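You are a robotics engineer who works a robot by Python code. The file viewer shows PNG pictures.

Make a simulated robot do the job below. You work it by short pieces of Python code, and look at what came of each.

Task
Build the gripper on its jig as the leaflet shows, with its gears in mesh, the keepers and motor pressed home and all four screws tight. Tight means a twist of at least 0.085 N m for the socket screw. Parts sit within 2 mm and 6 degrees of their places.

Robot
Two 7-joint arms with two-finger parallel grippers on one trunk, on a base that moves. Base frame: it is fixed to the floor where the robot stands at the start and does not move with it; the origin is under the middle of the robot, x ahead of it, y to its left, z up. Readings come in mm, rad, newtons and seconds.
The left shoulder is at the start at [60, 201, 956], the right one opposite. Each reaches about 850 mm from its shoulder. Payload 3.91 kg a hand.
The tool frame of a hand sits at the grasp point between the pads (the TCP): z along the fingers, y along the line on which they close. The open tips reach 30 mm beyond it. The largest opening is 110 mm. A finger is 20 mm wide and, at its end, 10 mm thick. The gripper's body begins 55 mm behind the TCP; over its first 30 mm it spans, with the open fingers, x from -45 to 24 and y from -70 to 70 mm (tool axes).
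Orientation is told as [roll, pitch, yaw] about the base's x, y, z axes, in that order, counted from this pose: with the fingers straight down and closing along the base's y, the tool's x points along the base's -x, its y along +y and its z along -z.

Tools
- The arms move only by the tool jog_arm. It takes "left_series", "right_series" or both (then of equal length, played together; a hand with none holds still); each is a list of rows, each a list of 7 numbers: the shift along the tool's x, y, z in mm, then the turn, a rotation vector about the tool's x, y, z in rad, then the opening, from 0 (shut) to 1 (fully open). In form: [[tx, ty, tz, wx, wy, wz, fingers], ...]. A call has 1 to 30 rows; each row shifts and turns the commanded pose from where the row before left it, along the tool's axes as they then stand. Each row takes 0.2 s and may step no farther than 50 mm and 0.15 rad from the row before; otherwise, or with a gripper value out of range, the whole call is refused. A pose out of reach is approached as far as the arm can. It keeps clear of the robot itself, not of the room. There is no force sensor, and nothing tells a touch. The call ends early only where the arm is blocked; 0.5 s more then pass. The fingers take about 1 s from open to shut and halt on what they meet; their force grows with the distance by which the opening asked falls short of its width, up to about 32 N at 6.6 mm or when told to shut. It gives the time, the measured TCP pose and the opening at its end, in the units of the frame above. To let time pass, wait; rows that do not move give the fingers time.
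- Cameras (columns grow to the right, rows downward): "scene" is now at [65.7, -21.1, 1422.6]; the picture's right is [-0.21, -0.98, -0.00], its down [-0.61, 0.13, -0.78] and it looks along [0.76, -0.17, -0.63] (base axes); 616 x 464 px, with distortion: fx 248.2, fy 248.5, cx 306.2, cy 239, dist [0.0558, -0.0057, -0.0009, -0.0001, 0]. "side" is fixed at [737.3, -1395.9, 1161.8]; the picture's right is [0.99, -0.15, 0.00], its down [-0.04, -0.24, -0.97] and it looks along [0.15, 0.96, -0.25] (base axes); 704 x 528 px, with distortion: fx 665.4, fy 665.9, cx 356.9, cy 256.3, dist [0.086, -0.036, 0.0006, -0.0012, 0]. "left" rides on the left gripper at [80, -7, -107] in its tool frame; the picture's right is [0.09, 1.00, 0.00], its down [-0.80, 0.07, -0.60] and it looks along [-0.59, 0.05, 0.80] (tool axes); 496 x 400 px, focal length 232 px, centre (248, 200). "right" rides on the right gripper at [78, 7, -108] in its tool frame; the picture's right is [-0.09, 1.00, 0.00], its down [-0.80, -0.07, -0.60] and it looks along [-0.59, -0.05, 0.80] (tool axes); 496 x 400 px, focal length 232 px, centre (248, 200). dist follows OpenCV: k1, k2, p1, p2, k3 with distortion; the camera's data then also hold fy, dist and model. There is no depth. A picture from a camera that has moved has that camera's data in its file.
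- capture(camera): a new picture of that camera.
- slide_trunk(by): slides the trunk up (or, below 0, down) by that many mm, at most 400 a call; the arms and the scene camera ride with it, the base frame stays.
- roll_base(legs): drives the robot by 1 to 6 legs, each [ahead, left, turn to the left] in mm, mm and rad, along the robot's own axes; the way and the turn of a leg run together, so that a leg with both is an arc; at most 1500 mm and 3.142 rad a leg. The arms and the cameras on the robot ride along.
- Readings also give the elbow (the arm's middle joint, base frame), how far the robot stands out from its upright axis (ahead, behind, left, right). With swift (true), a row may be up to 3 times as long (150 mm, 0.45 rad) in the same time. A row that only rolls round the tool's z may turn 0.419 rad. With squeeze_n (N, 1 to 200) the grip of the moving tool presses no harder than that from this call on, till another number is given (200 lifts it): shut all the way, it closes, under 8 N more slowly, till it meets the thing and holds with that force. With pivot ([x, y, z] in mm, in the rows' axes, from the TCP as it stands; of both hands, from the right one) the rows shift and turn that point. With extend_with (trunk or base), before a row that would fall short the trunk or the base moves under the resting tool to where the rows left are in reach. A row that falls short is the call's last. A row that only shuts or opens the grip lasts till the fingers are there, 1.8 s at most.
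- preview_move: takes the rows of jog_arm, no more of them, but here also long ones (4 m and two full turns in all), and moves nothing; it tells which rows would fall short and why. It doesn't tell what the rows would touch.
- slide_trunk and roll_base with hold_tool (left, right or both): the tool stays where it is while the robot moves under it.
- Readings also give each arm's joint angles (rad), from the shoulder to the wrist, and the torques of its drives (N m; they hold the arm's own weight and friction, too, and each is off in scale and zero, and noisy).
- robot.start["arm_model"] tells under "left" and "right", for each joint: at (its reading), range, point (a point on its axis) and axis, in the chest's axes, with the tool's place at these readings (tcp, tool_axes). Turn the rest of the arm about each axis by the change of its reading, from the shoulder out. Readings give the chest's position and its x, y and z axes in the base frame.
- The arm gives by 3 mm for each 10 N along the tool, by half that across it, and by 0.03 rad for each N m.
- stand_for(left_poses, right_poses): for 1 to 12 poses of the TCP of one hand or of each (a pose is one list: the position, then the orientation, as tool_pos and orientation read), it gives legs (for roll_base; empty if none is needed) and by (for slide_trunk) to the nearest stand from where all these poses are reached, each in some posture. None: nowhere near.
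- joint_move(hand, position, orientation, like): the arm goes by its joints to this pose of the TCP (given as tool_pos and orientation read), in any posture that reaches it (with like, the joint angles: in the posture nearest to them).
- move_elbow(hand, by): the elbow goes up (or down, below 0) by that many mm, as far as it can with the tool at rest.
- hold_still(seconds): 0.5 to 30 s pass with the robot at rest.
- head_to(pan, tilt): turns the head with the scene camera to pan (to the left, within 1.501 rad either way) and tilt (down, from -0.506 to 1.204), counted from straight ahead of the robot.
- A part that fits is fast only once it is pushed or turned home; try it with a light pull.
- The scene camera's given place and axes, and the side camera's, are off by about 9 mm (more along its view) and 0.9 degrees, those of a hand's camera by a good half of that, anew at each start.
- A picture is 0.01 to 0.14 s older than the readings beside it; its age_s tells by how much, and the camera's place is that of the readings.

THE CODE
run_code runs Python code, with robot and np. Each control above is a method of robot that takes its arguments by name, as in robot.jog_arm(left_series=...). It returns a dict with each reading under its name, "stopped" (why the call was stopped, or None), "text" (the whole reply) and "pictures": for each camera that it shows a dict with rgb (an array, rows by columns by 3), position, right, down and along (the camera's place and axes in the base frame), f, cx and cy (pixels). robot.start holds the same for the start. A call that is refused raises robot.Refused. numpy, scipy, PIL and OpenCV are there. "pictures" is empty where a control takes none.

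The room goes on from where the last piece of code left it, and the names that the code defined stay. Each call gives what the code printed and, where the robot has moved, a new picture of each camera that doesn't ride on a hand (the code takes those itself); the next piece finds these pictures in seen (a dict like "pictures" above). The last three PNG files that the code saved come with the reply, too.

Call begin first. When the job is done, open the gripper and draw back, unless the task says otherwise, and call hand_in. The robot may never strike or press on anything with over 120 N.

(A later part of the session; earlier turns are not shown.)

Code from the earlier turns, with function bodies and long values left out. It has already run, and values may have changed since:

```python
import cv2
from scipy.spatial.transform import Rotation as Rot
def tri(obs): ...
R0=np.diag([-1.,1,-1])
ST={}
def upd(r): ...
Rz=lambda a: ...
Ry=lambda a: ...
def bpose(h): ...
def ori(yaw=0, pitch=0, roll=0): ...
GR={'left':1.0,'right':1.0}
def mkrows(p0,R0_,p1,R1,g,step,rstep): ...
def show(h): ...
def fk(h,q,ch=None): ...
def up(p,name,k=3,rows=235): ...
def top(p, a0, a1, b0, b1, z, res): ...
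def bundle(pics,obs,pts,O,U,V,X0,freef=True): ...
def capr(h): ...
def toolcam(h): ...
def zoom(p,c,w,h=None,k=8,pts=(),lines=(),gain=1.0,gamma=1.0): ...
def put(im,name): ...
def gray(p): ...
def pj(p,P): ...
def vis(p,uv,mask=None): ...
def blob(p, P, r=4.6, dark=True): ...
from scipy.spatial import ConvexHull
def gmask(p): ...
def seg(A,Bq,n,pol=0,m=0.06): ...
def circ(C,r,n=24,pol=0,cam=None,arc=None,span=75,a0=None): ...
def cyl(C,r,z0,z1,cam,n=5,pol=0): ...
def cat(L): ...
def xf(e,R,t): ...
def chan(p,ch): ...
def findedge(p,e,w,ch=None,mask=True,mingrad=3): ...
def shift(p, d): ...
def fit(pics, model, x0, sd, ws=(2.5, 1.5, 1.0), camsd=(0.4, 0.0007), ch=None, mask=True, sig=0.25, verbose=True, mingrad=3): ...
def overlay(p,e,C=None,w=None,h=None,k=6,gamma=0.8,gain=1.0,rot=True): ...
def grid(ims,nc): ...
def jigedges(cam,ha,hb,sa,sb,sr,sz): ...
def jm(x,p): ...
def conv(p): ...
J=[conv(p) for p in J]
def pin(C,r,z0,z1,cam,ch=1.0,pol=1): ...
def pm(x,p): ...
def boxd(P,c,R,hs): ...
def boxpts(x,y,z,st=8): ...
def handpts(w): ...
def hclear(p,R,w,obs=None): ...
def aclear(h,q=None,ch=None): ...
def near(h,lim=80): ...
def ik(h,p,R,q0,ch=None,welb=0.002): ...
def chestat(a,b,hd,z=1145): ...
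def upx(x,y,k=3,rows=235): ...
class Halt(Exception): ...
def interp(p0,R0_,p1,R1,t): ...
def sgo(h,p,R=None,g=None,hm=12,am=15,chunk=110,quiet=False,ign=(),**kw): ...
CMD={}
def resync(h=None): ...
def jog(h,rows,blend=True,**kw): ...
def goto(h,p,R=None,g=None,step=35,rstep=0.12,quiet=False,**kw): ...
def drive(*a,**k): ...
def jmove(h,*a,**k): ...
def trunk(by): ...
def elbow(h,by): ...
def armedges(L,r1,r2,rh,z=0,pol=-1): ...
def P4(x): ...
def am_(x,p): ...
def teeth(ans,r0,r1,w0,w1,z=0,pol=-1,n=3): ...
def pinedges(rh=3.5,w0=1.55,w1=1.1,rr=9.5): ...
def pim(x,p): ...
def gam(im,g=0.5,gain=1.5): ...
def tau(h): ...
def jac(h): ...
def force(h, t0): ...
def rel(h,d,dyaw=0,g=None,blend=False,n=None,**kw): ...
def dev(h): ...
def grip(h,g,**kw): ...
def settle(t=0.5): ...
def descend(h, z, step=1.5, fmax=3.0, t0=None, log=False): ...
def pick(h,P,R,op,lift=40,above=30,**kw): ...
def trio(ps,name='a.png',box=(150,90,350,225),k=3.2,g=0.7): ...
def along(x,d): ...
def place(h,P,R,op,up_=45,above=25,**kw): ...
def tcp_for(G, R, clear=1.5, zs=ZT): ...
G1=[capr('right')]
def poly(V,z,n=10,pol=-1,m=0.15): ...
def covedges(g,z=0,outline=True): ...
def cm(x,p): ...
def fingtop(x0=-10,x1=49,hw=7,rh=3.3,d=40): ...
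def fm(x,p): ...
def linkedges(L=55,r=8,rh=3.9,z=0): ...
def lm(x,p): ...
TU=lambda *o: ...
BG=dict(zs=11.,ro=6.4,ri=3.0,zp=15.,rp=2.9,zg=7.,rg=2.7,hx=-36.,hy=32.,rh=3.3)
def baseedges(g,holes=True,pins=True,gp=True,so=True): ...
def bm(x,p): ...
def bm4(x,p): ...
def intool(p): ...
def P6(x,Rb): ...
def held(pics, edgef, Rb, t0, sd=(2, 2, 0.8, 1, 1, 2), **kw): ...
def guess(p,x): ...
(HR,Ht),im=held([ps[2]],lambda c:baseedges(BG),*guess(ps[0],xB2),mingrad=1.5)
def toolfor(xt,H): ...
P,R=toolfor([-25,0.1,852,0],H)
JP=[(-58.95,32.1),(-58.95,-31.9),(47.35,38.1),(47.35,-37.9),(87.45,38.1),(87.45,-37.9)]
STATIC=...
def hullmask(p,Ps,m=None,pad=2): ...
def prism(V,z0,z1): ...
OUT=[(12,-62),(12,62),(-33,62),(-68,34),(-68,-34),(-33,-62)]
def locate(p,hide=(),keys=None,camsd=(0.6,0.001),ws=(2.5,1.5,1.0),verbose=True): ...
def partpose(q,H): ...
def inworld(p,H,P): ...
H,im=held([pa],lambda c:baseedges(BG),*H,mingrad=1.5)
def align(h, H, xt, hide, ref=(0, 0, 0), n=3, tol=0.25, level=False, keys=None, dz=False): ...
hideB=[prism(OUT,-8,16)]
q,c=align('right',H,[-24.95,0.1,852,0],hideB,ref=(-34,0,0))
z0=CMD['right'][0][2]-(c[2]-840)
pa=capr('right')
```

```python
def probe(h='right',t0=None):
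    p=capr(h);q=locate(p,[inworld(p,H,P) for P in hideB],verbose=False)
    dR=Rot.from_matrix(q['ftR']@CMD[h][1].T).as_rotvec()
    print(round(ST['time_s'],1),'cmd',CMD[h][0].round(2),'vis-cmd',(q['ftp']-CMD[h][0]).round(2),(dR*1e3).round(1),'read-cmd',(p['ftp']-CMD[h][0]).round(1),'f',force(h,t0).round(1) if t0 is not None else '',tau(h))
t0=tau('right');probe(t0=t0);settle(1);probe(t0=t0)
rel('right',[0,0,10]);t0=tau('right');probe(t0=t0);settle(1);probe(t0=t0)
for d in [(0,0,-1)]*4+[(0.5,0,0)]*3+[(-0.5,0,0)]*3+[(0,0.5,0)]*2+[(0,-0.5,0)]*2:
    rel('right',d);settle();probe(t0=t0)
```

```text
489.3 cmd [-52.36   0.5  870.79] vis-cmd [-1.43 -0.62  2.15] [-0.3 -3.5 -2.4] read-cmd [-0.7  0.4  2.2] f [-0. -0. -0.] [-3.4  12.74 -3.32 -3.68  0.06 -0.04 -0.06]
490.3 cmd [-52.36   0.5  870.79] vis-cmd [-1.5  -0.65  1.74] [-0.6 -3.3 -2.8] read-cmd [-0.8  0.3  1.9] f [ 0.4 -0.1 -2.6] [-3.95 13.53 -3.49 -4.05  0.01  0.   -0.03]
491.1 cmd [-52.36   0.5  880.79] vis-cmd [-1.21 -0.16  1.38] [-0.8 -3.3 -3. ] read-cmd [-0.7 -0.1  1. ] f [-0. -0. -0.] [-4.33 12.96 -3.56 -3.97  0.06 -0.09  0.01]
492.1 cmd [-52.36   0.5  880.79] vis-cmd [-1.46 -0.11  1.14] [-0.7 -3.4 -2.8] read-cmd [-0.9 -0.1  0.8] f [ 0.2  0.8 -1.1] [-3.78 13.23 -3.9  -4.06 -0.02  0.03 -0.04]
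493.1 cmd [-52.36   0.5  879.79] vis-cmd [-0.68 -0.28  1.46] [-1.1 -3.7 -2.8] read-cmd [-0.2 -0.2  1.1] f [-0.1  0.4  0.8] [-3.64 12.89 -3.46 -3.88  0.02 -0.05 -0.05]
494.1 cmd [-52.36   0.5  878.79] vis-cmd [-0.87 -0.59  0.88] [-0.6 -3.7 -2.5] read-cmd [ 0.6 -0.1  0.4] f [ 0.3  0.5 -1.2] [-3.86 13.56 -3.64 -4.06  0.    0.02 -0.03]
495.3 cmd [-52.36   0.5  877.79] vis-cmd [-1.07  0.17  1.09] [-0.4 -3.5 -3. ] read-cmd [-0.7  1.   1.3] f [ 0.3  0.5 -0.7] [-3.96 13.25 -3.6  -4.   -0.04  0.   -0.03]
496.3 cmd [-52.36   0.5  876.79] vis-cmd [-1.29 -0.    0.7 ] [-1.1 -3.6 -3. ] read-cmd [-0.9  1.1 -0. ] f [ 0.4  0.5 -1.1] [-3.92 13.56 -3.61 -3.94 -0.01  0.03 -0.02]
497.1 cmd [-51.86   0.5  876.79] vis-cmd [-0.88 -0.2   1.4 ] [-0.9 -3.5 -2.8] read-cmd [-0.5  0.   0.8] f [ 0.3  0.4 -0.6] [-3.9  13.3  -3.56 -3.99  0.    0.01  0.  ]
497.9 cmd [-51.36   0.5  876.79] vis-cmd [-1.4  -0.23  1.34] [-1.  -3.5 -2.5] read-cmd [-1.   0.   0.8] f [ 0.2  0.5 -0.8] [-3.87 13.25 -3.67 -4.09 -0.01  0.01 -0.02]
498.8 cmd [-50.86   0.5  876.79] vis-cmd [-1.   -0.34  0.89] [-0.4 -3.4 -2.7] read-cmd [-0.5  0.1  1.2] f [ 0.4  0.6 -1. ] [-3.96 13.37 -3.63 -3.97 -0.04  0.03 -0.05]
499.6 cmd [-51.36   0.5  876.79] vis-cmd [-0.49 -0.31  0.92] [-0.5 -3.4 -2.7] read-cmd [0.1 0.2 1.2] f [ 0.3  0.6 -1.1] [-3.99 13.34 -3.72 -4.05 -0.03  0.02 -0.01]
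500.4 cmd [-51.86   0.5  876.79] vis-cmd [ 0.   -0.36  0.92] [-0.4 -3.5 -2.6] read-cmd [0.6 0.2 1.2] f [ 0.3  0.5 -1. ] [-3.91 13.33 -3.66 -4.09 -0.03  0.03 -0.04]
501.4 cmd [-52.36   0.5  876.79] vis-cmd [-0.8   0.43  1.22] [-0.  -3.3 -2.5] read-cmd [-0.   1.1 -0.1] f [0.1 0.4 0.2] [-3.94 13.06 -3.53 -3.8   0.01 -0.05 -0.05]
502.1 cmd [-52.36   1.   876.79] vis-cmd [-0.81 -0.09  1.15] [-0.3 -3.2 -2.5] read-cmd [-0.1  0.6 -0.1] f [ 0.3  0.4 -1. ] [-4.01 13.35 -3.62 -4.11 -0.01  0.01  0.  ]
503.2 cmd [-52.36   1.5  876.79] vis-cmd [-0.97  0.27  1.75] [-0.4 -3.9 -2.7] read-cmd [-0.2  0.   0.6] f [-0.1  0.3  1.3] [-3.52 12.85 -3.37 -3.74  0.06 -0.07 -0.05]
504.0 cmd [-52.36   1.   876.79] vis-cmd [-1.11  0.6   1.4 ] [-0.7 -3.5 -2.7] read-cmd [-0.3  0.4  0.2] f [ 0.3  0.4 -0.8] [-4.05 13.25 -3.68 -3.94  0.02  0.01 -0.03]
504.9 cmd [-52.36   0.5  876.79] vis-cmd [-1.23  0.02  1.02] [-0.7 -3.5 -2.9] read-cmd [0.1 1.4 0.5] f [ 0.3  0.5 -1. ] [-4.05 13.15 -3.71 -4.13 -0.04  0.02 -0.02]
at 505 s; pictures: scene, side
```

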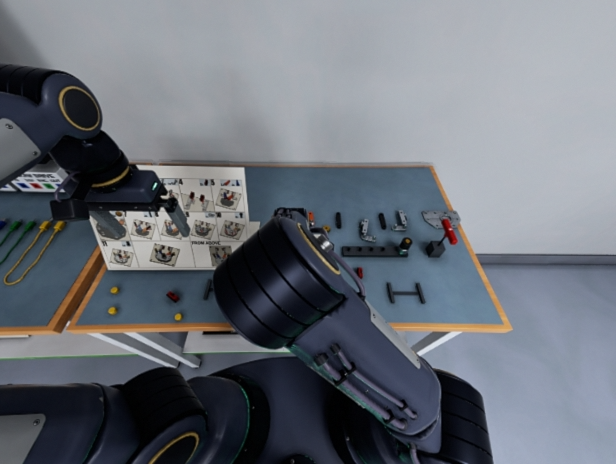

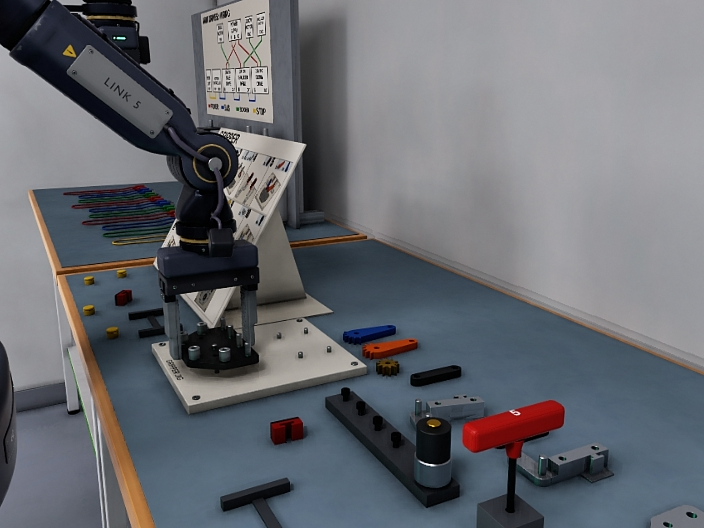

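```python
def tz(by,h='right'):
    r=upd(robot.slide_trunk(by=float(by)))
    for k in CMD: CMD[k][0]=CMD[k][0]+[0,0,by]
    return r
for by in (5,-1,-1,-0.5,-0.5,-2):
    tz(by);settle();probe(t0=t0)
print(ST['chest position'])
for d in [(3,0,0),(-3,0,0),(0,3,0),(0,-3,0),(0,0,3),(0,0,-3)]:
    rel('right',d);settle();probe(t0=t0)
print('out and back in one call')
for i in range(4):
    jog('right',[[0,0,-4,0,0,0,0],[0,0,4,0,0,0,0]],blend=False);settle();probe(t0=t0)
```

```text
506.2 cmd [-52.36   0.5  881.79] vis-cmd [-1.09 -0.11  0.86] [-1.5 -3.8 -2.5] read-cmd [-0.6 -0.4  0.5] f [ 0.3  0.7 -1.6] [-4.01 13.55 -3.9  -3.98 -0.01  0.01 -0.01]
507.3 cmd [-52.36   0.5  880.79] vis-cmd [-1.22 -0.17  1.44] [-1.6 -3.6 -2.7] read-cmd [-0.8 -0.5  1.1] f [ 0.2  0.6 -0.8] [-3.86 13.24 -3.76 -4.    0.01  0.02 -0.02]
508.4 cmd [-52.36   0.5  879.79] vis-cmd [-0.38 -0.43  1.01] [-0.7 -3.7 -2.5] read-cmd [-0.7  0.5  0.9] f [ 0.6  0.7 -2.1] [-4.17 13.74 -3.8  -3.97 -0.04  0.05 -0.02]
509.5 cmd [-52.36   0.5  879.29] vis-cmd [-0.35 -0.38  1.54] [-0.7 -3.7 -2.5] read-cmd [-0.7  0.5  1.4] f [ 0.3  0.6 -0.9] [-3.73 13.48 -3.67 -3.96  0.    0.03 -0.03]
510.5 cmd [-52.36   0.5  878.79] vis-cmd [-0.48 -0.33  1.48] [-1.  -3.3 -3.2] read-cmd [-0.3  0.4  0.6] f [ 0.2 -0.4 -0.3] [-4.58 13.04 -3.36 -4.13  0.08 -0.05  0.  ]
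511.8 cmd [-52.36   0.5  876.79] vis-cmd [-0.98  0.04  1.45] [-0.6 -3.4 -3.1] read-cmd [-0.3  0.1  1.4] f [ 0.2  0.5 -0.7] [-3.83 13.18 -3.68 -4.08  0.    0.02 -0.04]
[310.4, -736.3, 1045.6]
512.8 cmd [-49.36   0.5  876.79] vis-cmd [-1.14 -0.14  1.01] [-0.7 -3.7 -2.5] read-cmd [-0.6  0.   0.4] f [ 0.5  0.5 -1.6] [-4.   13.68 -3.64 -4.05 -0.02  0.04 -0.04]
514.0 cmd [-52.36   0.5  876.79] vis-cmd [-0.96 -0.29  1.31] [-0.4 -3.3 -2.5] read-cmd [ 0.2 -0.4  0.9] f [ 0.2  0.5 -0.9] [-3.94 13.24 -3.68 -4.1  -0.02  0.02 -0.03]
515.0 cmd [-52.36   3.5  876.79] vis-cmd [-1.04 -0.04  1.42] [-0.7 -3.8 -2.7] read-cmd [-1.   1.2  0.8] f [ 0.3  0.7 -1.4] [-3.82 13.72 -3.77 -3.94 -0.02 -0.01 -0.04]
516.1 cmd [-52.36   0.5  876.79] vis-cmd [-0.19 -0.25  1.08] [-0.5 -3.6 -2.4] read-cmd [0.2 0.8 0.4] f [ 0.2  0.4 -0.7] [-3.98 13.18 -3.66 -4.07 -0.01  0.01 -0.03]
517.1 cmd [-52.36   0.5  879.79] vis-cmd [-0.33 -0.38  1.37] [-0.7 -3.9 -2.7] read-cmd [ 0.6 -0.2  0.8] f [ 0.2  0.5 -0.6] [-4.02 13.02 -3.66 -4.06 -0.03  0.01 -0.02]
518.2 cmd [-52.36   0.5  876.79] vis-cmd [-0.5  -0.54  1.45] [-0.4 -3.3 -2.6] read-cmd [-0.5 -0.3  1.7] f [ 0.5  0.7 -1.5] [-3.93 13.58 -3.71 -3.96 -0.03  0.06 -0.03]
out and back in one call
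519.6 cmd [-52.36   0.5  876.79] vis-cmd [-0.87 -0.16  1.4 ] [-0.1 -3.4 -2.6] read-cmd [-0.9  0.1  1.7] f [ 0.3  0.6 -1.3] [-3.96 13.53 -3.76 -3.98 -0.01  0.   -0.03]
520.8 cmd [-52.36   0.5  876.79] vis-cmd [-1.04 -0.36  1.74] [-0.4 -2.7 -3.2] read-cmd [-0.5  0.7  1.4] f [ 0.4  0.5 -1.4] [-3.91 13.56 -3.74 -4.04  0.01  0.03 -0.04]
521.9 cmd [-52.36   0.5  876.79] vis-cmd [-1.33  0.33  1.46] [-0.2 -3.6 -2.3] read-cmd [-1.1  0.7  1.1] f [ 0.4  0.6 -1.4] [-3.85 13.67 -3.64 -4.03 -0.04  0.03 -0.03]
523.2 cmd [-52.36   0.5  876.79] vis-cmd [-0.86  0.1   1.4 ] [-0.3 -3.3 -2.5] read-cmd [-0.7  0.7  1.1] f [0.2 0.5 0.2] [-3.81 13.11 -3.54 -3.75  0.03 -0.03 -0.03]
at 523 s; pictures: scene, side
```

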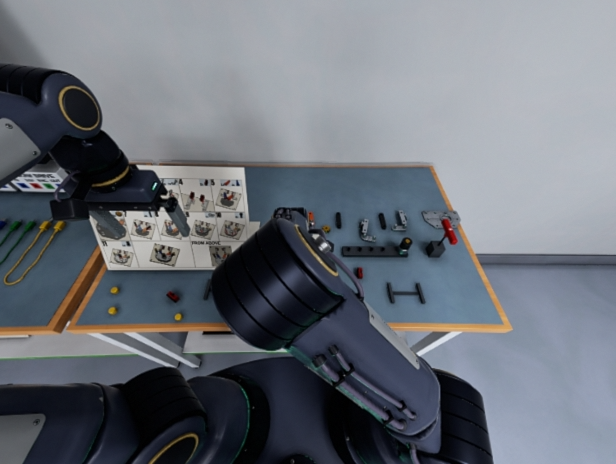

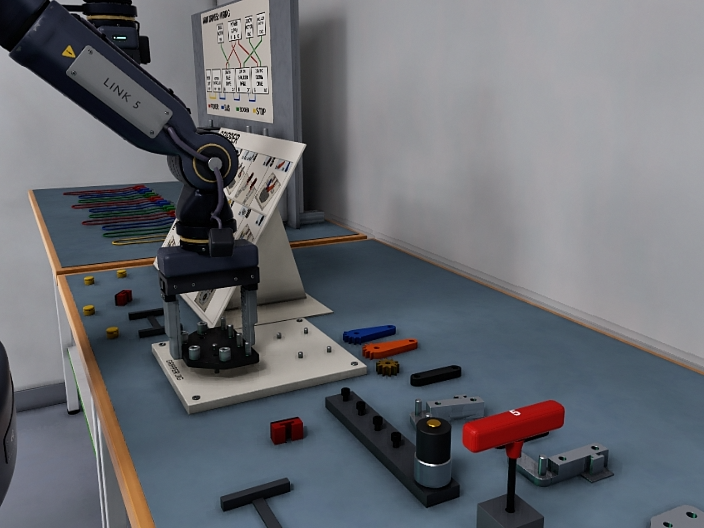

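```python
def look(h,H,hide,keys=None):
    p=capr(h);q=locate(p,[inworld(p,H,P) for P in hide],keys,verbose=False);return (q,)+partpose(q,H)
def align(h,H,xt,hide,ref=(0,0,0),nrot=5,npos=4,ytol=0.2,ttol=0.35,keys=None,level=True,useyaw=True):
    Rt,tt=P4(xt);ref=np.array(ref,float);settle()
    for i in range(nrot+1):
        q,t,e,R=look(h,H,hide,keys);c=t+R@ref;d=tt+Rt@ref-c
        dy=(xt[3]-e[0]+180)%360-180 if useyaw else 0
        tilt=np.degrees(np.arccos(min(1,R[2,2])))
        print(' off',d.round(2),'yaw',round(dy,2),'tilt',e[1:].round(2),'n',len(q['_e'][0]))
        if (abs(dy)<ytol and (tilt<ttol or not level)) or i==nrot: break
        dR=Rz(np.radians(e[0]+dy))@R.T if level else Rz(np.radians(dy))
        rv=Rot.from_matrix(dR).as_rotvec();dR=Rot.from_rotvec(rv*(1 if np.linalg.norm(rv)>0.012 else 0.6)).as_matrix()
        p0,R0_,_=CMD[h];jog(h,mkrows(p0,R0_,p0+d*[1,1,0]*(0.8)+(dR-np.eye(3))@(q['ftp']-c),dR@R0_,GR[h],10,0.05),blend=False);settle()
    offs=[c-CMD[h][0]]
    for i in range(npos):
        m=np.mean(offs,0);d=tt+Rt@ref-(CMD[h][0]+m)
        rel(h,[d[0],d[1],np.clip(d[2],-3,3)+(0.6 if i%2 else -0.6)*(i<npos-1)]);settle()
        q,t,e,R=look(h,H,hide,keys);c=t+R@ref;offs.append(c-CMD[h][0])
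    m=np.mean(offs,0);print(' mean off',(tt+Rt@ref-CMD[h][0]-m).round(2),'scatter',np.std(offs,0).round(2),'last',(tt+Rt@ref-c).round(2),'yaw',e.round(2))
    return q,m,(tt+Rt@ref-CMD[h][0]-m)
def tare(h,n=3):
    L=[]
    for i in range(n): settle();L.append(tau(h))
    return np.mean(L,0)
def fmeas(h,t0,n=2):
    L=[]
    for i in range(n): settle();L.append(force(h,t0))
    return np.mean(L,0)
def lower(h,zs,m,t0,fmax=4.0,xy=(0,0)):
    # zs: heights of the part's reference point; m: its offset from the commanded TCP
    for i,z in enumerate(zs):
        rel(h,[*(xy if i==0 else (0,0)),z-m[2]-CMD[h][0][2]],step=1.5);f_=fmeas(h,t0)
        print('  aim z',round(z,2),'read',(bpose(h)[0]+m-[0,0,0]).round(1),'f',f_.round(1))
        if f_[2]>fmax: return False
    return True
q,m,d=align('right',H,[-24.95,0.1,851.5,0],hideB,ref=(-34,0,0));t0=tare('right')
ok=lower('right',[848,846.5,845,843,841,840,839],m,t0,xy=d[:2])
q,t,e,R=look('right',H,hideB);print(t,e);up(q,'a.png')
```

```text
off [ 0.34 -0.21 -3.69] yaw -0.13 tilt [-0.17  0.05] n 102
 mean off [-0.07  0.05  0.09] scatter [0.28 0.16 0.23] last [-0.36  0.26  0.47] yaw [ 0.13 -0.18  0.05]
  aim z 848 read [-60.3   2.  849.2] f [ 0.1  0.1 -0.3]
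  aim z 846.5 read [-59.1  -1.2 846.8] f [ 0.   0.2 -0.2]
  aim z 845 read [-60.2   0.7 846.1] f [-0.1  0.2 -0.3]
  aim z 843 read [-59.4   0.7 845.2] f [ 0.1  0.3 -0.4]
  aim z 841 read [-60.1  -0.3 842.3] f [ 0.1  0.2 -0.1]
  aim z 840 read [-60.2   0.3 842.2] f [ 0.3 -1.1  0.9]
  aim z 839 read [-60.    0.2 842.1] f [ 0.1 -0.3  4.2]
[-24.749   0.456 841.014] [ 0.098 -0.088  0.077]
at 540 s; pictures: scene, side, a.png
```

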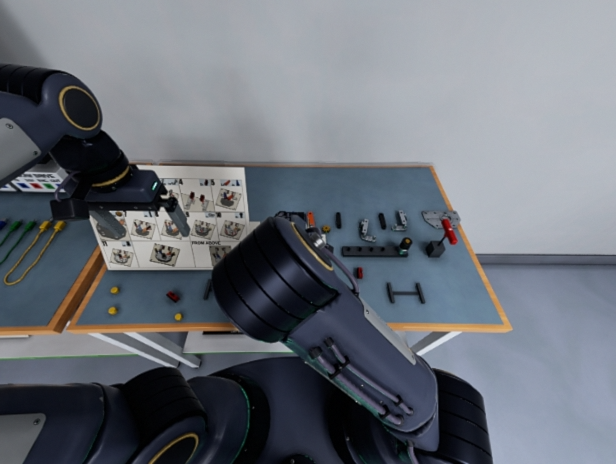

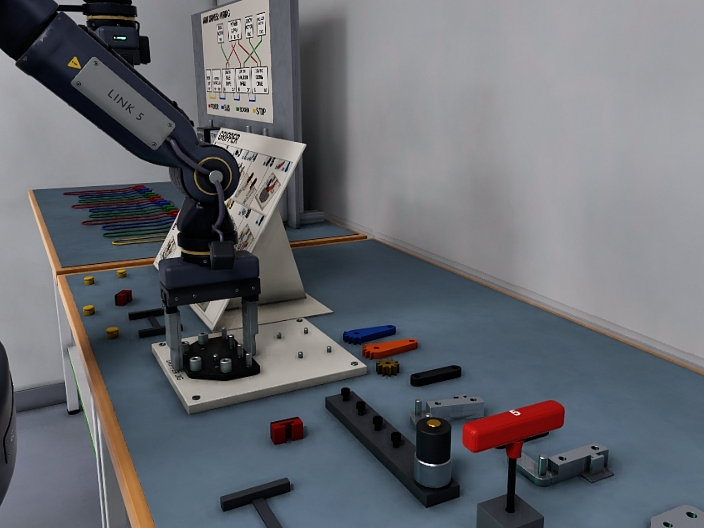

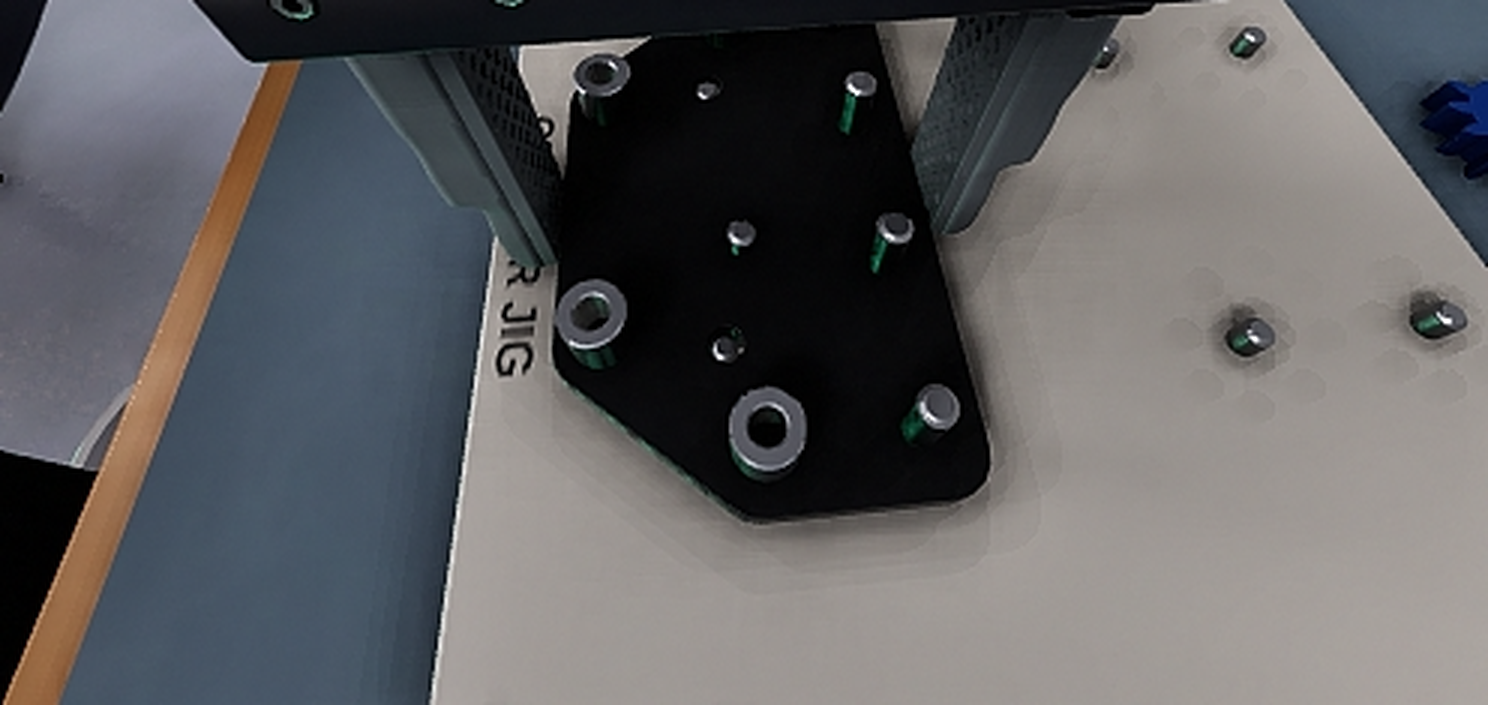

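```python
rel('right',[0,0,1.2]);grip('right',94/110);rel('right',[0,0,45]);grip('right',1.0);settle()
S=[capr('right')]
sgo('right',[-60,-100,1010],ori(45,0));sgo('right',[-60,-180,1080],ori(0,0))
qa=np.array(ST['right_joint angles']);qn,e=ik('right',[-60,-180,1080],ori(0,0),np.array([0,0,0,1.8,-0.3,1.3,0]));print(qa,qn,e)
for t in np.linspace(0,1,6):
    qq=qa+(qn-qa)*t;p,R,pts,_=fk('right',qq);print(p.round(),pts[3].round(),min(aclear('right',qq).values()),min(hclear(p,R,110).values()))
```

```text
right p [ -60.26 -100.05 1010.5 ] yaw,pitch,roll [44.88  0.29 -0.  ] w 109.7 q [1.733, -0.918, 1.709, 1.861, 0.604, 1.194, -0.986]
 arm {} hand {} elbow [-346.  -44. 1329.] chest z 1045.6
right p [ -60.16 -181.51 1081.3 ] yaw,pitch,roll [-0.21  0.06  0.  ] w 109.7 q [1.77, -0.941, 1.358, 1.777, 0.604, 1.452, -0.48]
 arm {} hand {} elbow [-333.  -39. 1323.] chest z 1044.3
[ 1.77  -0.941  1.358  1.777  0.604  1.452 -0.48 ] [-1.27   0.377 -1.164  1.773 -0.001  1.259  0.124] 0.0001689525676325496
[ -62. -181. 1082.] [-337.  -38. 1323.] 287.5 196.8
[-111. -201. 1213.] [-475. -128. 1359.] 387.0 295.6
[-124. -249. 1228.] [-507. -259. 1360.] 368.1 281.8
[ -90. -249. 1165.] [-442. -338. 1358.] 290.9 220.2
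[ -66. -209. 1093.] [-361. -314. 1368.] 252.8 186.0
[ -60. -180. 1080.] [-355. -217. 1381.] 285.8 194.8
at 548 s; pictures: scene, side
```

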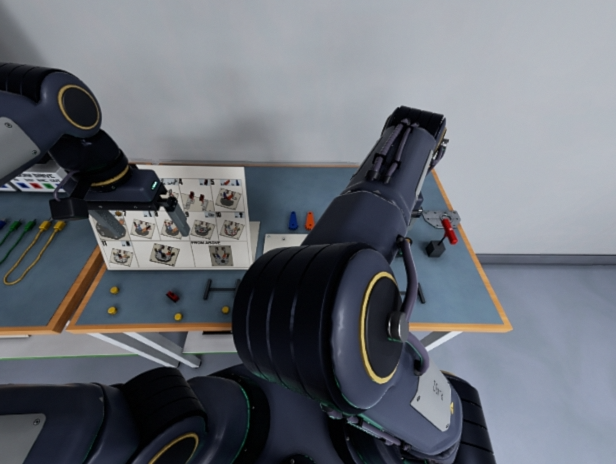

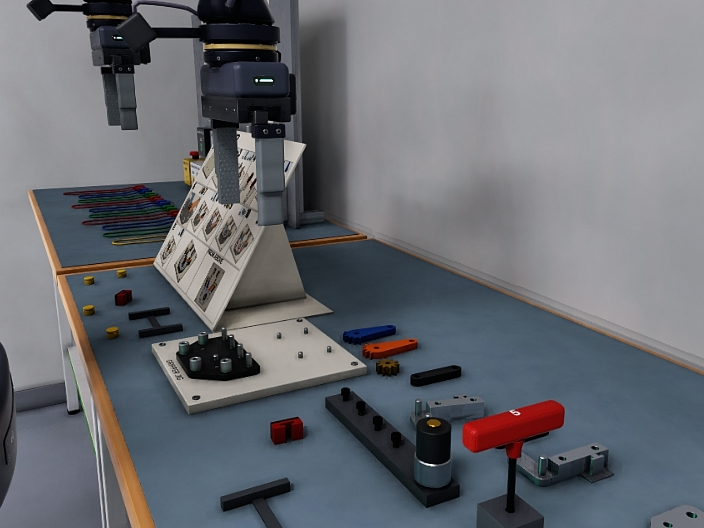

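```python
qn,e=ik('right',[-60,-180,1080],ori(0,0),np.array([-0.1,0.1,0,1.8,-0.3,1.3,0.2]),welb=0);print(qn)
jmove('right',[-60,-180,1080],ori(0,0),qn)
for P,R in [([-30,-10,915],ori(0,0)),([-20,-10,915],ori(45,0)),([-40,0,915],ori(-30,0))]:
    sgo('right',P,R);settle();S.append(capr('right'))
hideP=[prism([(x-25,y) for x,y in OUT],832,857)]
kk=['jig','jp2','jp3','jp4','jp5']
Sl=[locate(p,hideP,kk) for p in S]
xS,_,_=fit(Sl,bm4,[-25,0.1,840.5,0],[2,2,2,2],camsd=(0.1,0.0003),mingrad=1.5)
FR=[]
for P,R in [([150,-240,905],ori(-10,0)),([150,-230,905],ori(-80,0)),([150,-245,905],ori(70,0))]:
    sgo('right',P,R);settle();FR.append(capr('right'))
put(grid([gam(top(p,85,185,-285,-205,838.5,6.2),0.7,1.2) for p in FR],3),'a.png')
```

```text
[-0.273  0.194  0.089  1.773 -0.354  1.32   0.474]
right p [ -60.   -180.72 1079.5 ] yaw,pitch,roll [ 0.13 -0.    0.4 ] w 109.7 q [-0.227, 0.187, 0.141, 1.782, -0.36, 1.319, 0.478]
right p [-30.07 -10.4  915.2 ] yaw,pitch,roll [ 0.08 -0.06 -0.11] w 109.7 q [-0.496, 0.759, 0.086, 1.726, -0.459, 0.908, 0.89]
 arm {} hand {'leaflet': 73.9} elbow [-183. -200. 1311.] chest z 1045.8
right p [-20.02 -11.24 915.9 ] yaw,pitch,roll [44.88 -0.11  0.  ] w 109.7 q [-0.361, 0.789, 0.258, 1.691, -0.592, 0.969, 0.19]
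 arm {} hand {} elbow [-166. -223. 1298.] chest z 1045.8
right p [-39.57  -0.67 914.5 ] yaw,pitch,roll [-30.    -0.    -0.11] w 109.7 q [-0.614, 0.759, -0.035, 1.74, -0.349, 0.871, 1.367]
 arm {} hand {'leaflet': 65.9} elbow [-199. -181. 1322.] chest z 1044.9
 located: n 154 med 0.11 shift [ 0.08 -0.33  0.43] [-0.6  0.9  0.1]
 located: n 171 med 0.1 shift [ 0.39 -0.9  -0.23] [-0.3  0.1  0.1]
 located: n 167 med 0.08 shift [-0.87  0.01  0.73] [-0.3  0.2  1. ]
 located: n 122 med 0.07 shift [-0.69 -0.14  0.28] [ 0.3 -0.1 -0.3]
fit n 758 med 0.183 inl 0.8 
 x [-24.95   0.39 840.82   0.17] 
 sd [0.05 0.05 0.07 0.02]
right p [ 151.03 -241.5   905.  ] yaw,pitch,roll [-9.95 -0.    0.06] w 109.7 q [-0.005, 0.887, 0.007, 1.164, -0.393, 1.124, 0.358]
 arm {} hand {'motor': 67.2} elbow [-128. -294. 1247.] chest z 1043.3
right p [ 150.16 -230.55  903.6 ] yaw,pitch,roll [-79.91   0.11  -0.06] w 109.7 q [-0.152, 0.909, -0.236, 1.168, -0.188, 1.086, 1.487]
 arm {} hand {'motor': 70.7} elbow [-126. -254. 1256.] chest z 1046.3
right p [ 151.53 -244.09  904.9 ] yaw,pitch,roll [70.26  0.06  0.06] w 109.7 q [0.152, 0.908, 0.293, 1.157, -0.628, 1.19, -0.925]
 arm {} hand {} elbow [-125. -329. 1229.] chest z 1045.4
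at 579 s; pictures: scene, side, a.png
```

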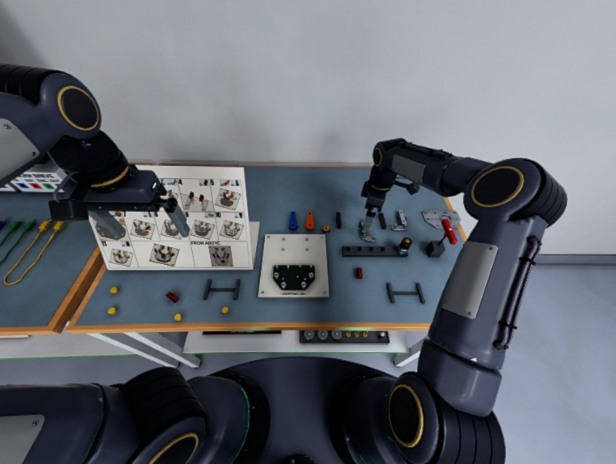

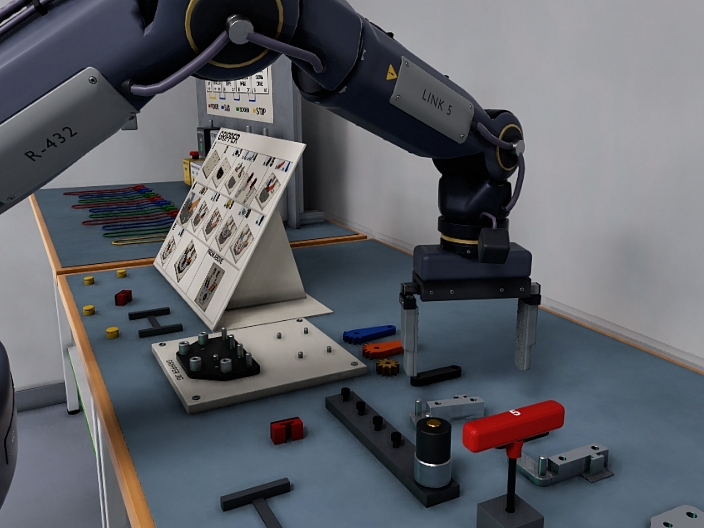

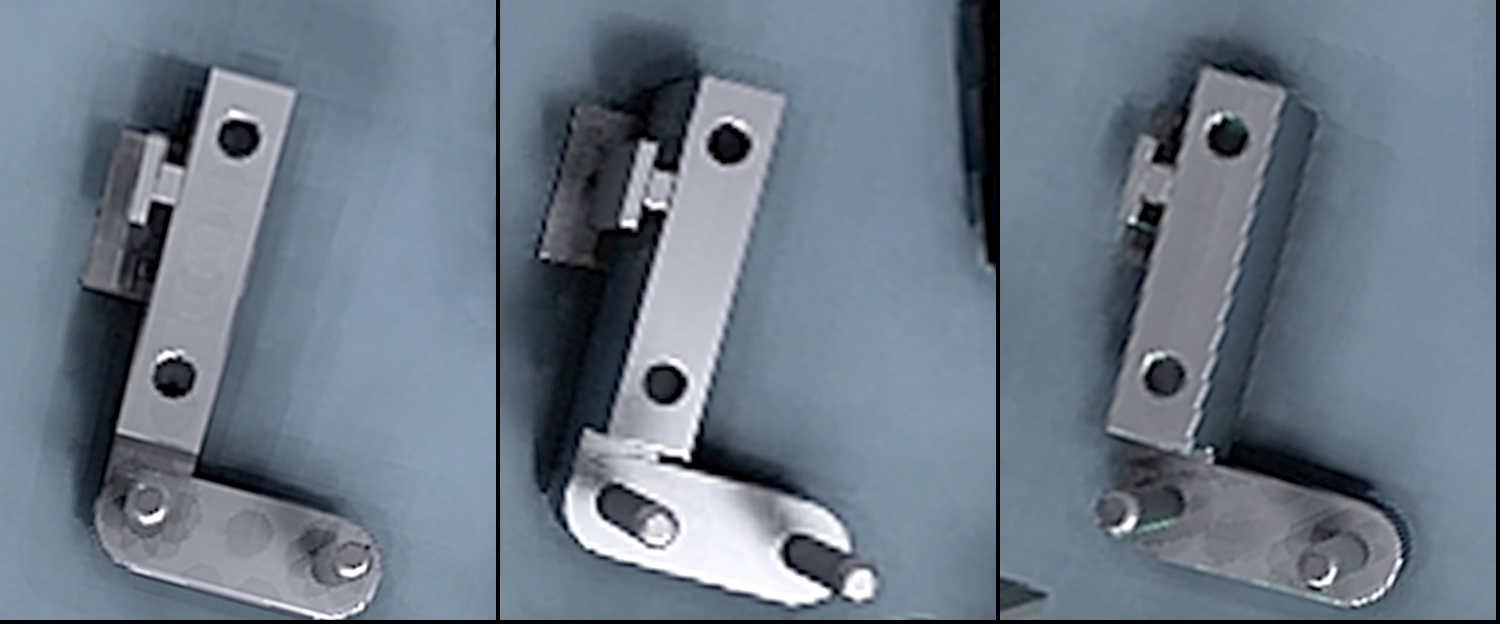

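```python
xBase=xS.copy()
FG=dict(x0=-10.5,x1=50,hw=7,rh=3.35,px=-21.3,py=0,pd=32.5,pz=6.5,pr=3.3,fz=-10.5,tx=30,th=7,ty0=11,ty1=14.3,tn=3,tz=-0.5)
def mir(e,s):
    if s>0: return e
    return e[0]*[1,-1,1],-e[1]*[1,-1,1],e[2]
def fingedges(g,s,cam,top=True,pins=True,tee=True,pol=-1):
    # s=+1: the right finger (rib toward +y, foot toward -y)
    L=[];c=np.array(cam)*[1,s,1]
    if top: L+=poly([(g['x0'],-g['hw']),(g['x1'],-g['hw']),(g['x1'],g['hw']),(g['x0'],g['hw'])],0,10,0,0.12)+[circ([0,0,0],g['rh'],14,1),circ([40,0,0],g['rh'],14,1)]
    if pins:
        for y in(g['py'],g['py']-g['pd']): L+=[circ([g['px'],y,g['pz']-1],g['pr'],9,0,c,'far',80),cyl([g['px'],y],g['pr'],g['fz']+1,g['pz']-2,c,5,0)]
    if tee:
        x,h_,y0,y1,n,z=[g[k] for k in('tx','th','ty0','ty1','tn','tz')]
        L+=[seg([x+h_,y1,z],[x-h_,y1,z],6,-1,.15),seg([x+h_,y0,z],[x+h_,y1,z],2,-1,.35),seg([x-h_,y1,z],[x-h_,y0,z],2,-1,.35),seg([x+n,y0,z],[x+h_,y0,z],2,-1,.35),seg([x-h_,y0,z],[x-n,y0,z],2,-1,.35),seg([x+n,7,z],[x+n,y0,z],2,-1,.35),seg([x-n,y0,z],[x-n,7,z],2,-1,.35)]
    return [mir(e,s) for e in L]
fk_=list(FG)
def fm2(x,p):
    R,t=P4(x);return xf(cat(fingedges(dict(zip(fk_,x[4:])),1,(p['position']-t)@R)),R,t)
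o=[tri([(p,*pj(p,[185-y/6.2,-205-x/6.2,838.5])) for p,(x,y) in zip(FR,L)]) for L in([(174,375),(164,383),(163,375)],[(238,137),(229,143),(226,134)],[(149,502),(158,527),(116,513)],[(354,557),(361,582),(317,569)])];print(o)
d=o[1][0]-o[0][0];yaw=np.degrees(np.arctan2(d[1],d[0]));print(yaw,[(k[0]-o[0][0])@Rz(np.radians(yaw)) for k in o[2:]])
xr,FRf,D=fit(FR+[J[1],G1[0]],fm2,[*o[0][0],yaw,*FG.values()],[2,2,2,2]+[1]*9+[0.01]+[1]*6,ws=(2,1.5,1.0));print(dict(zip(fk_,xr[4:].round(2).tolist())))
put(grid([overlay(p,fm2(xr,p),k=5) for p in FRf[:3]],3),'a.png')
```

```text
[(array([ 124.017, -231.98 ,  839.318]), [1.07, 1.09, 0.56]), (array([ 162.456, -242.287,  839.461]), [0.99, 0.94, 0.78]), (array([ 102.585, -227.863,  846.468]), [0.95, 1.03, 0.52]), (array([  94.084, -259.097,  846.938]), [1.17, 1.07, 0.52])]
-15.011382635218796 [array([-21.766,  -1.574,   7.15 ]), array([-21.888, -33.945,   7.619])]
fit n 567 med 0.128 inl 0.89 
 x [ 123.98 -232.09  838.53  -15.02  -10.86   49.86    6.86    3.37  -21.7    -0.92   32.47    6.93    3.22  -10.5    29.92    7.04   11.07   13.89    3.08
   -0.01] 
 sd [0.19 0.19 0.29 0.05 0.06 0.06 0.02 0.02 0.07 0.06 0.08 0.16 0.03 0.01 0.06 0.06 0.06 0.05 0.05 0.09]
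{'x0': -10.86, 'x1': 49.86, 'hw': 6.86, 'rh': 3.37, 'px': -21.7, 'py': -0.92, 'pd': 32.47, 'pz': 6.93, 'pr': 3.22, 'fz': -10.5, 'tx': 29.92, 'th': 7.04, 'ty0': 11.07, 'ty1': 13.89, 'tn': 3.08, 'tz': -0.01}
at 579 s; pictures: a.png
```

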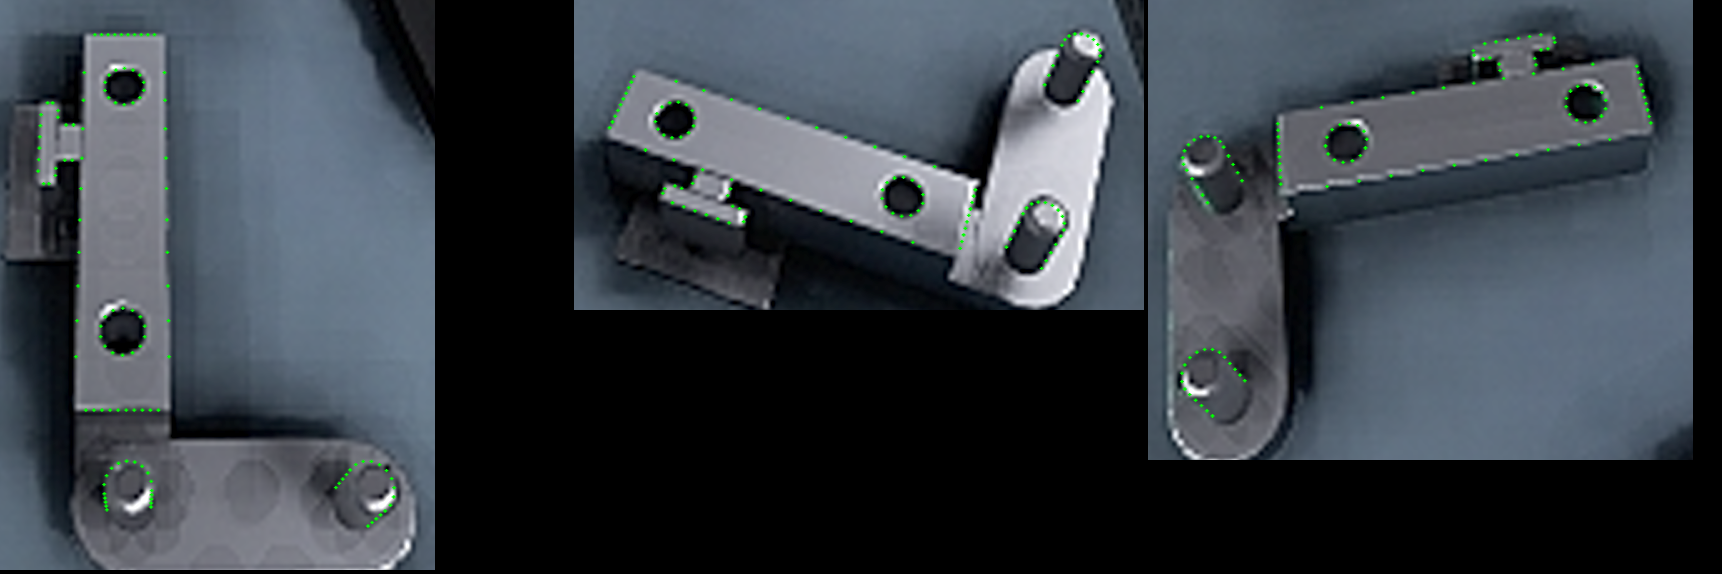

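```python
FG.update(x0=-10.9,x1=49.9,hw=6.9,rh=3.37,px=-21.7,py=-1.0,pd=32.5,pz=7.0,pr=3.25,tx=30,th=7.0,ty0=11.05,ty1=13.95,tn=3.05,tz=0)
STATIC.pop('jp0');STATIC.pop('jp1')
STATIC['base']=lambda cam:[xf(e,*P4(xBase)) for e in baseedges(BG,holes=False)]
sgo('right',[135,-235,900],ori(xr[3],0),g=0.3)
ps=pick('right',[*along(xr,7),855],ori(xr[3],0),32,lift=50,above=35)
def hideF(s): return [prism([(-11,-7),(50,-7),(50,7),(-11,7)],-18,0),prism([(18,0),(42,0),(42,s*19),(18,s*19)],-18,0),prism([(-31,s*8),(-12,s*8),(-12,-s*43),(-31,-s*43)],-18,8)]
H,im=held([ps[2]],lambda c:fingedges(FG,1,c,tee=False),*guess(ps[0],xr),sd=(2,1,0.5,0.5,0.5,1));print(H)
P,R=toolfor([47.35,-37.9,862,0],H)
sgo('right',[P[0],P[1],910],R);sgo('right',P,R);settle()
pa=capr('right');H,im2=held([pa],lambda c:fingedges(FG,1,c,tee=False),*H,sd=(2,1,0.5,0.5,0.5,1));print(H)
put(grid([im,im2],2),'b.png');up(pa,'a.png')
```

```text
right p [ 136.02 -234.04  900.7 ] yaw,pitch,roll [-15.22   0.11   0.23] w 32.7 q [-0.01, 0.855, 0.007, 1.251, -0.403, 1.073, 0.48]
 arm {} hand {'motor': 78.0} elbow [-138. -293. 1255.] chest z 1044.7
width 13.6 f [-0.3 -0.5 -0.8] dev [-0.1 -0.3 -0.1]
 arm {} hand {'motor': 41.3} elbow [-124. -297. 1236.] chest z 1044.7
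lifted, width 13.6
fit n 76 med 0.183 inl 0.8 
 x [ 7.42 -0.13 16.23 -1.03  0.33  0.16] 
 sd [0.09 0.04 0.19 0.28 0.18 0.08]
(array([[-1.   ,  0.004, -0.006],
       [ 0.004,  1.   ,  0.022],
       [ 0.006,  0.022, -1.   ]]), array([ 7.415, -0.128, 16.232]))
right p [ 53.96 -37.53 909.9 ] yaw,pitch,roll [-0.5   0.46  1.2 ] w 13.6 q [-0.372, 0.859, 0.063, 1.475, -0.424, 0.983, 0.689]
 arm {} hand {} elbow [-151. -209. 1285.] chest z 1044.4
right p [ 53.83 -37.91 878.3 ] yaw,pitch,roll [-0.38  0.34  1.32] w 13.6 q [-0.346, 0.913, 0.072, 1.492, -0.461, 0.915, 0.714]
 arm {} hand {} elbow [-139. -209. 1270.] chest z 1044.6
fit n 76 med 0.172 inl 0.75 
 x [ 7.71 -0.11 15.68 -0.12  0.19 -0.01] 
 sd [0.09 0.04 0.19 0.28 0.17 0.07]
(array([[-1.   ,  0.004, -0.009],
       [ 0.004,  1.   ,  0.024],
       [ 0.009,  0.024, -1.   ]]), array([ 7.709, -0.111, 15.684]))
at 593 s; pictures: scene, side, b.png, a.png
```

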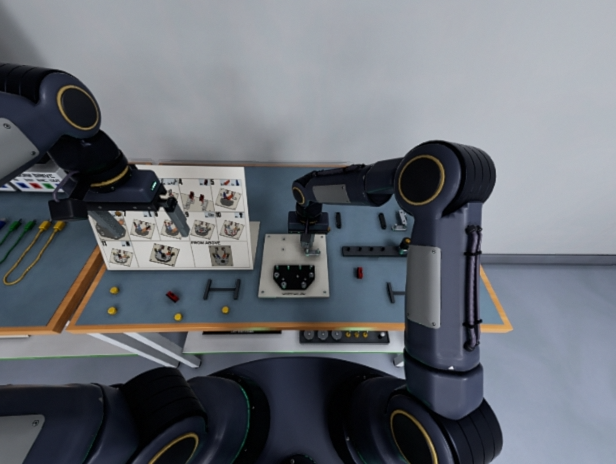

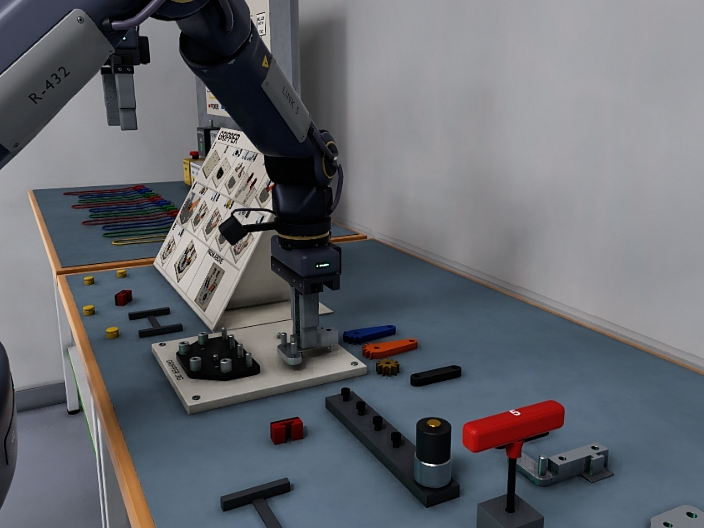

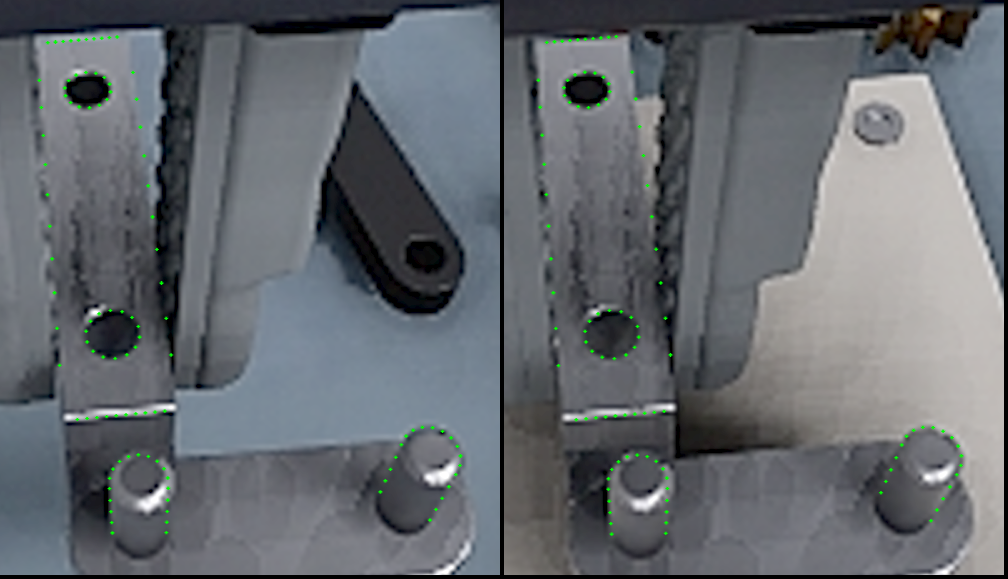

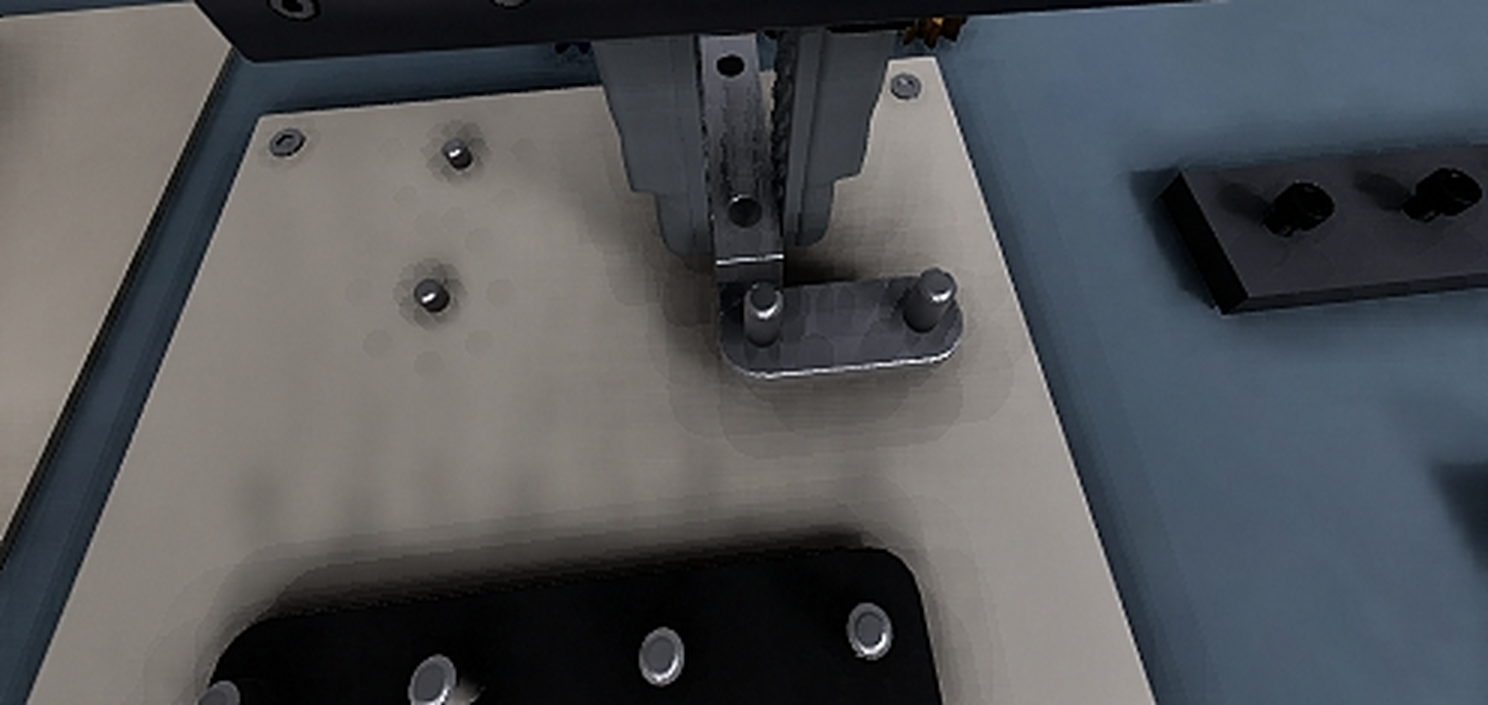

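```python
Rg,tg=guess(ps[1],xr);print(Rg,tg,guess(ps[0],xr)[1])
pitch=np.arcsin(Rg[2,0]);Rg=R0@Ry(pitch);print(Rg)
H,im=held([ps[1],ps[2],pa],lambda c:fingedges(FG,1,c,tee=False),Rg,[tg[0],0,16.5],sd=(2,0.1,0.2,0.05,0.2,0.1));print(H)
q,m,d=align('right',H,[47.35,-37.9,861.5,0],hideF(1),ref=(20,0,0),keys=['jig','jp2','jp4','base']);t0=tare('right')
ok=lower('right',[858.5,857,855,853,851,850,849],m,t0,xy=d[:2])
q,t,e,R=look('right',H,hideF(1),['jig','jp2','jp4','base']);print(t,e);up(q,'a.png')
```

```text
[[-1.     0.001  0.001]
 [ 0.001  1.     0.004]
 [-0.001  0.004 -1.   ]] [ 7.285 -0.16  17.043] [ 7.488 -0.129 16.839]
[[-1.     0.     0.001]
 [ 0.     1.     0.   ]
 [-0.001  0.    -1.   ]]
fit n 224 med 0.19 inl 0.72 
 x [ 7.22 -0.13 16.52 -0.03  0.34  0.18] 
 sd [0.05 0.02 0.11 0.05 0.09 0.04]
(array([[-1.   ,  0.003, -0.004],
       [ 0.003,  1.   ,  0.001],
       [ 0.004,  0.001, -1.   ]]), array([ 7.222, -0.131, 16.521]))
 off [ 0.63 -0.6  -1.48] yaw 0.29 tilt [-0.13  1.32] n 175
 off [ 0.21  0.24 -0.86] yaw -0.24 tilt [-0.04 -0.02] n 168
 off [ 0.24  0.24 -0.81] yaw -0.24 tilt [-0.04 -0.02] n 167
 off [-0.65 -0.39 -0.91] yaw -0.25 tilt [-0.04 -0.02] n 168
 off [-0.33  0.14 -0.05] yaw 0.31 tilt [-0.02 -0.06] n 162
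 off [ 0.58  0.48 -0.12] yaw 0.27 tilt [-0.01 -0.06] n 167
 mean off [-0.01 -0.07  0.13] scatter [0.11 0.16 0.4 ] last [-0.07 -0.33  0.66] yaw [-0.28  0.   -0.03]
  aim z 858.5 read [ 67.5 -38.4 857.7] f [ 0.  -0.1 -0.1]
  aim z 857 read [ 67.4 -36.8 856.7] f [-0.7 -0.4  0.9]
  aim z 855 read [ 67.6 -37.2 856.5] f [-3.2 -0.6  4.9]
[ 47.277 -37.623 857.172] [-0.215  0.237 -0.067]
at 608 s; pictures: scene, side, a.png
```

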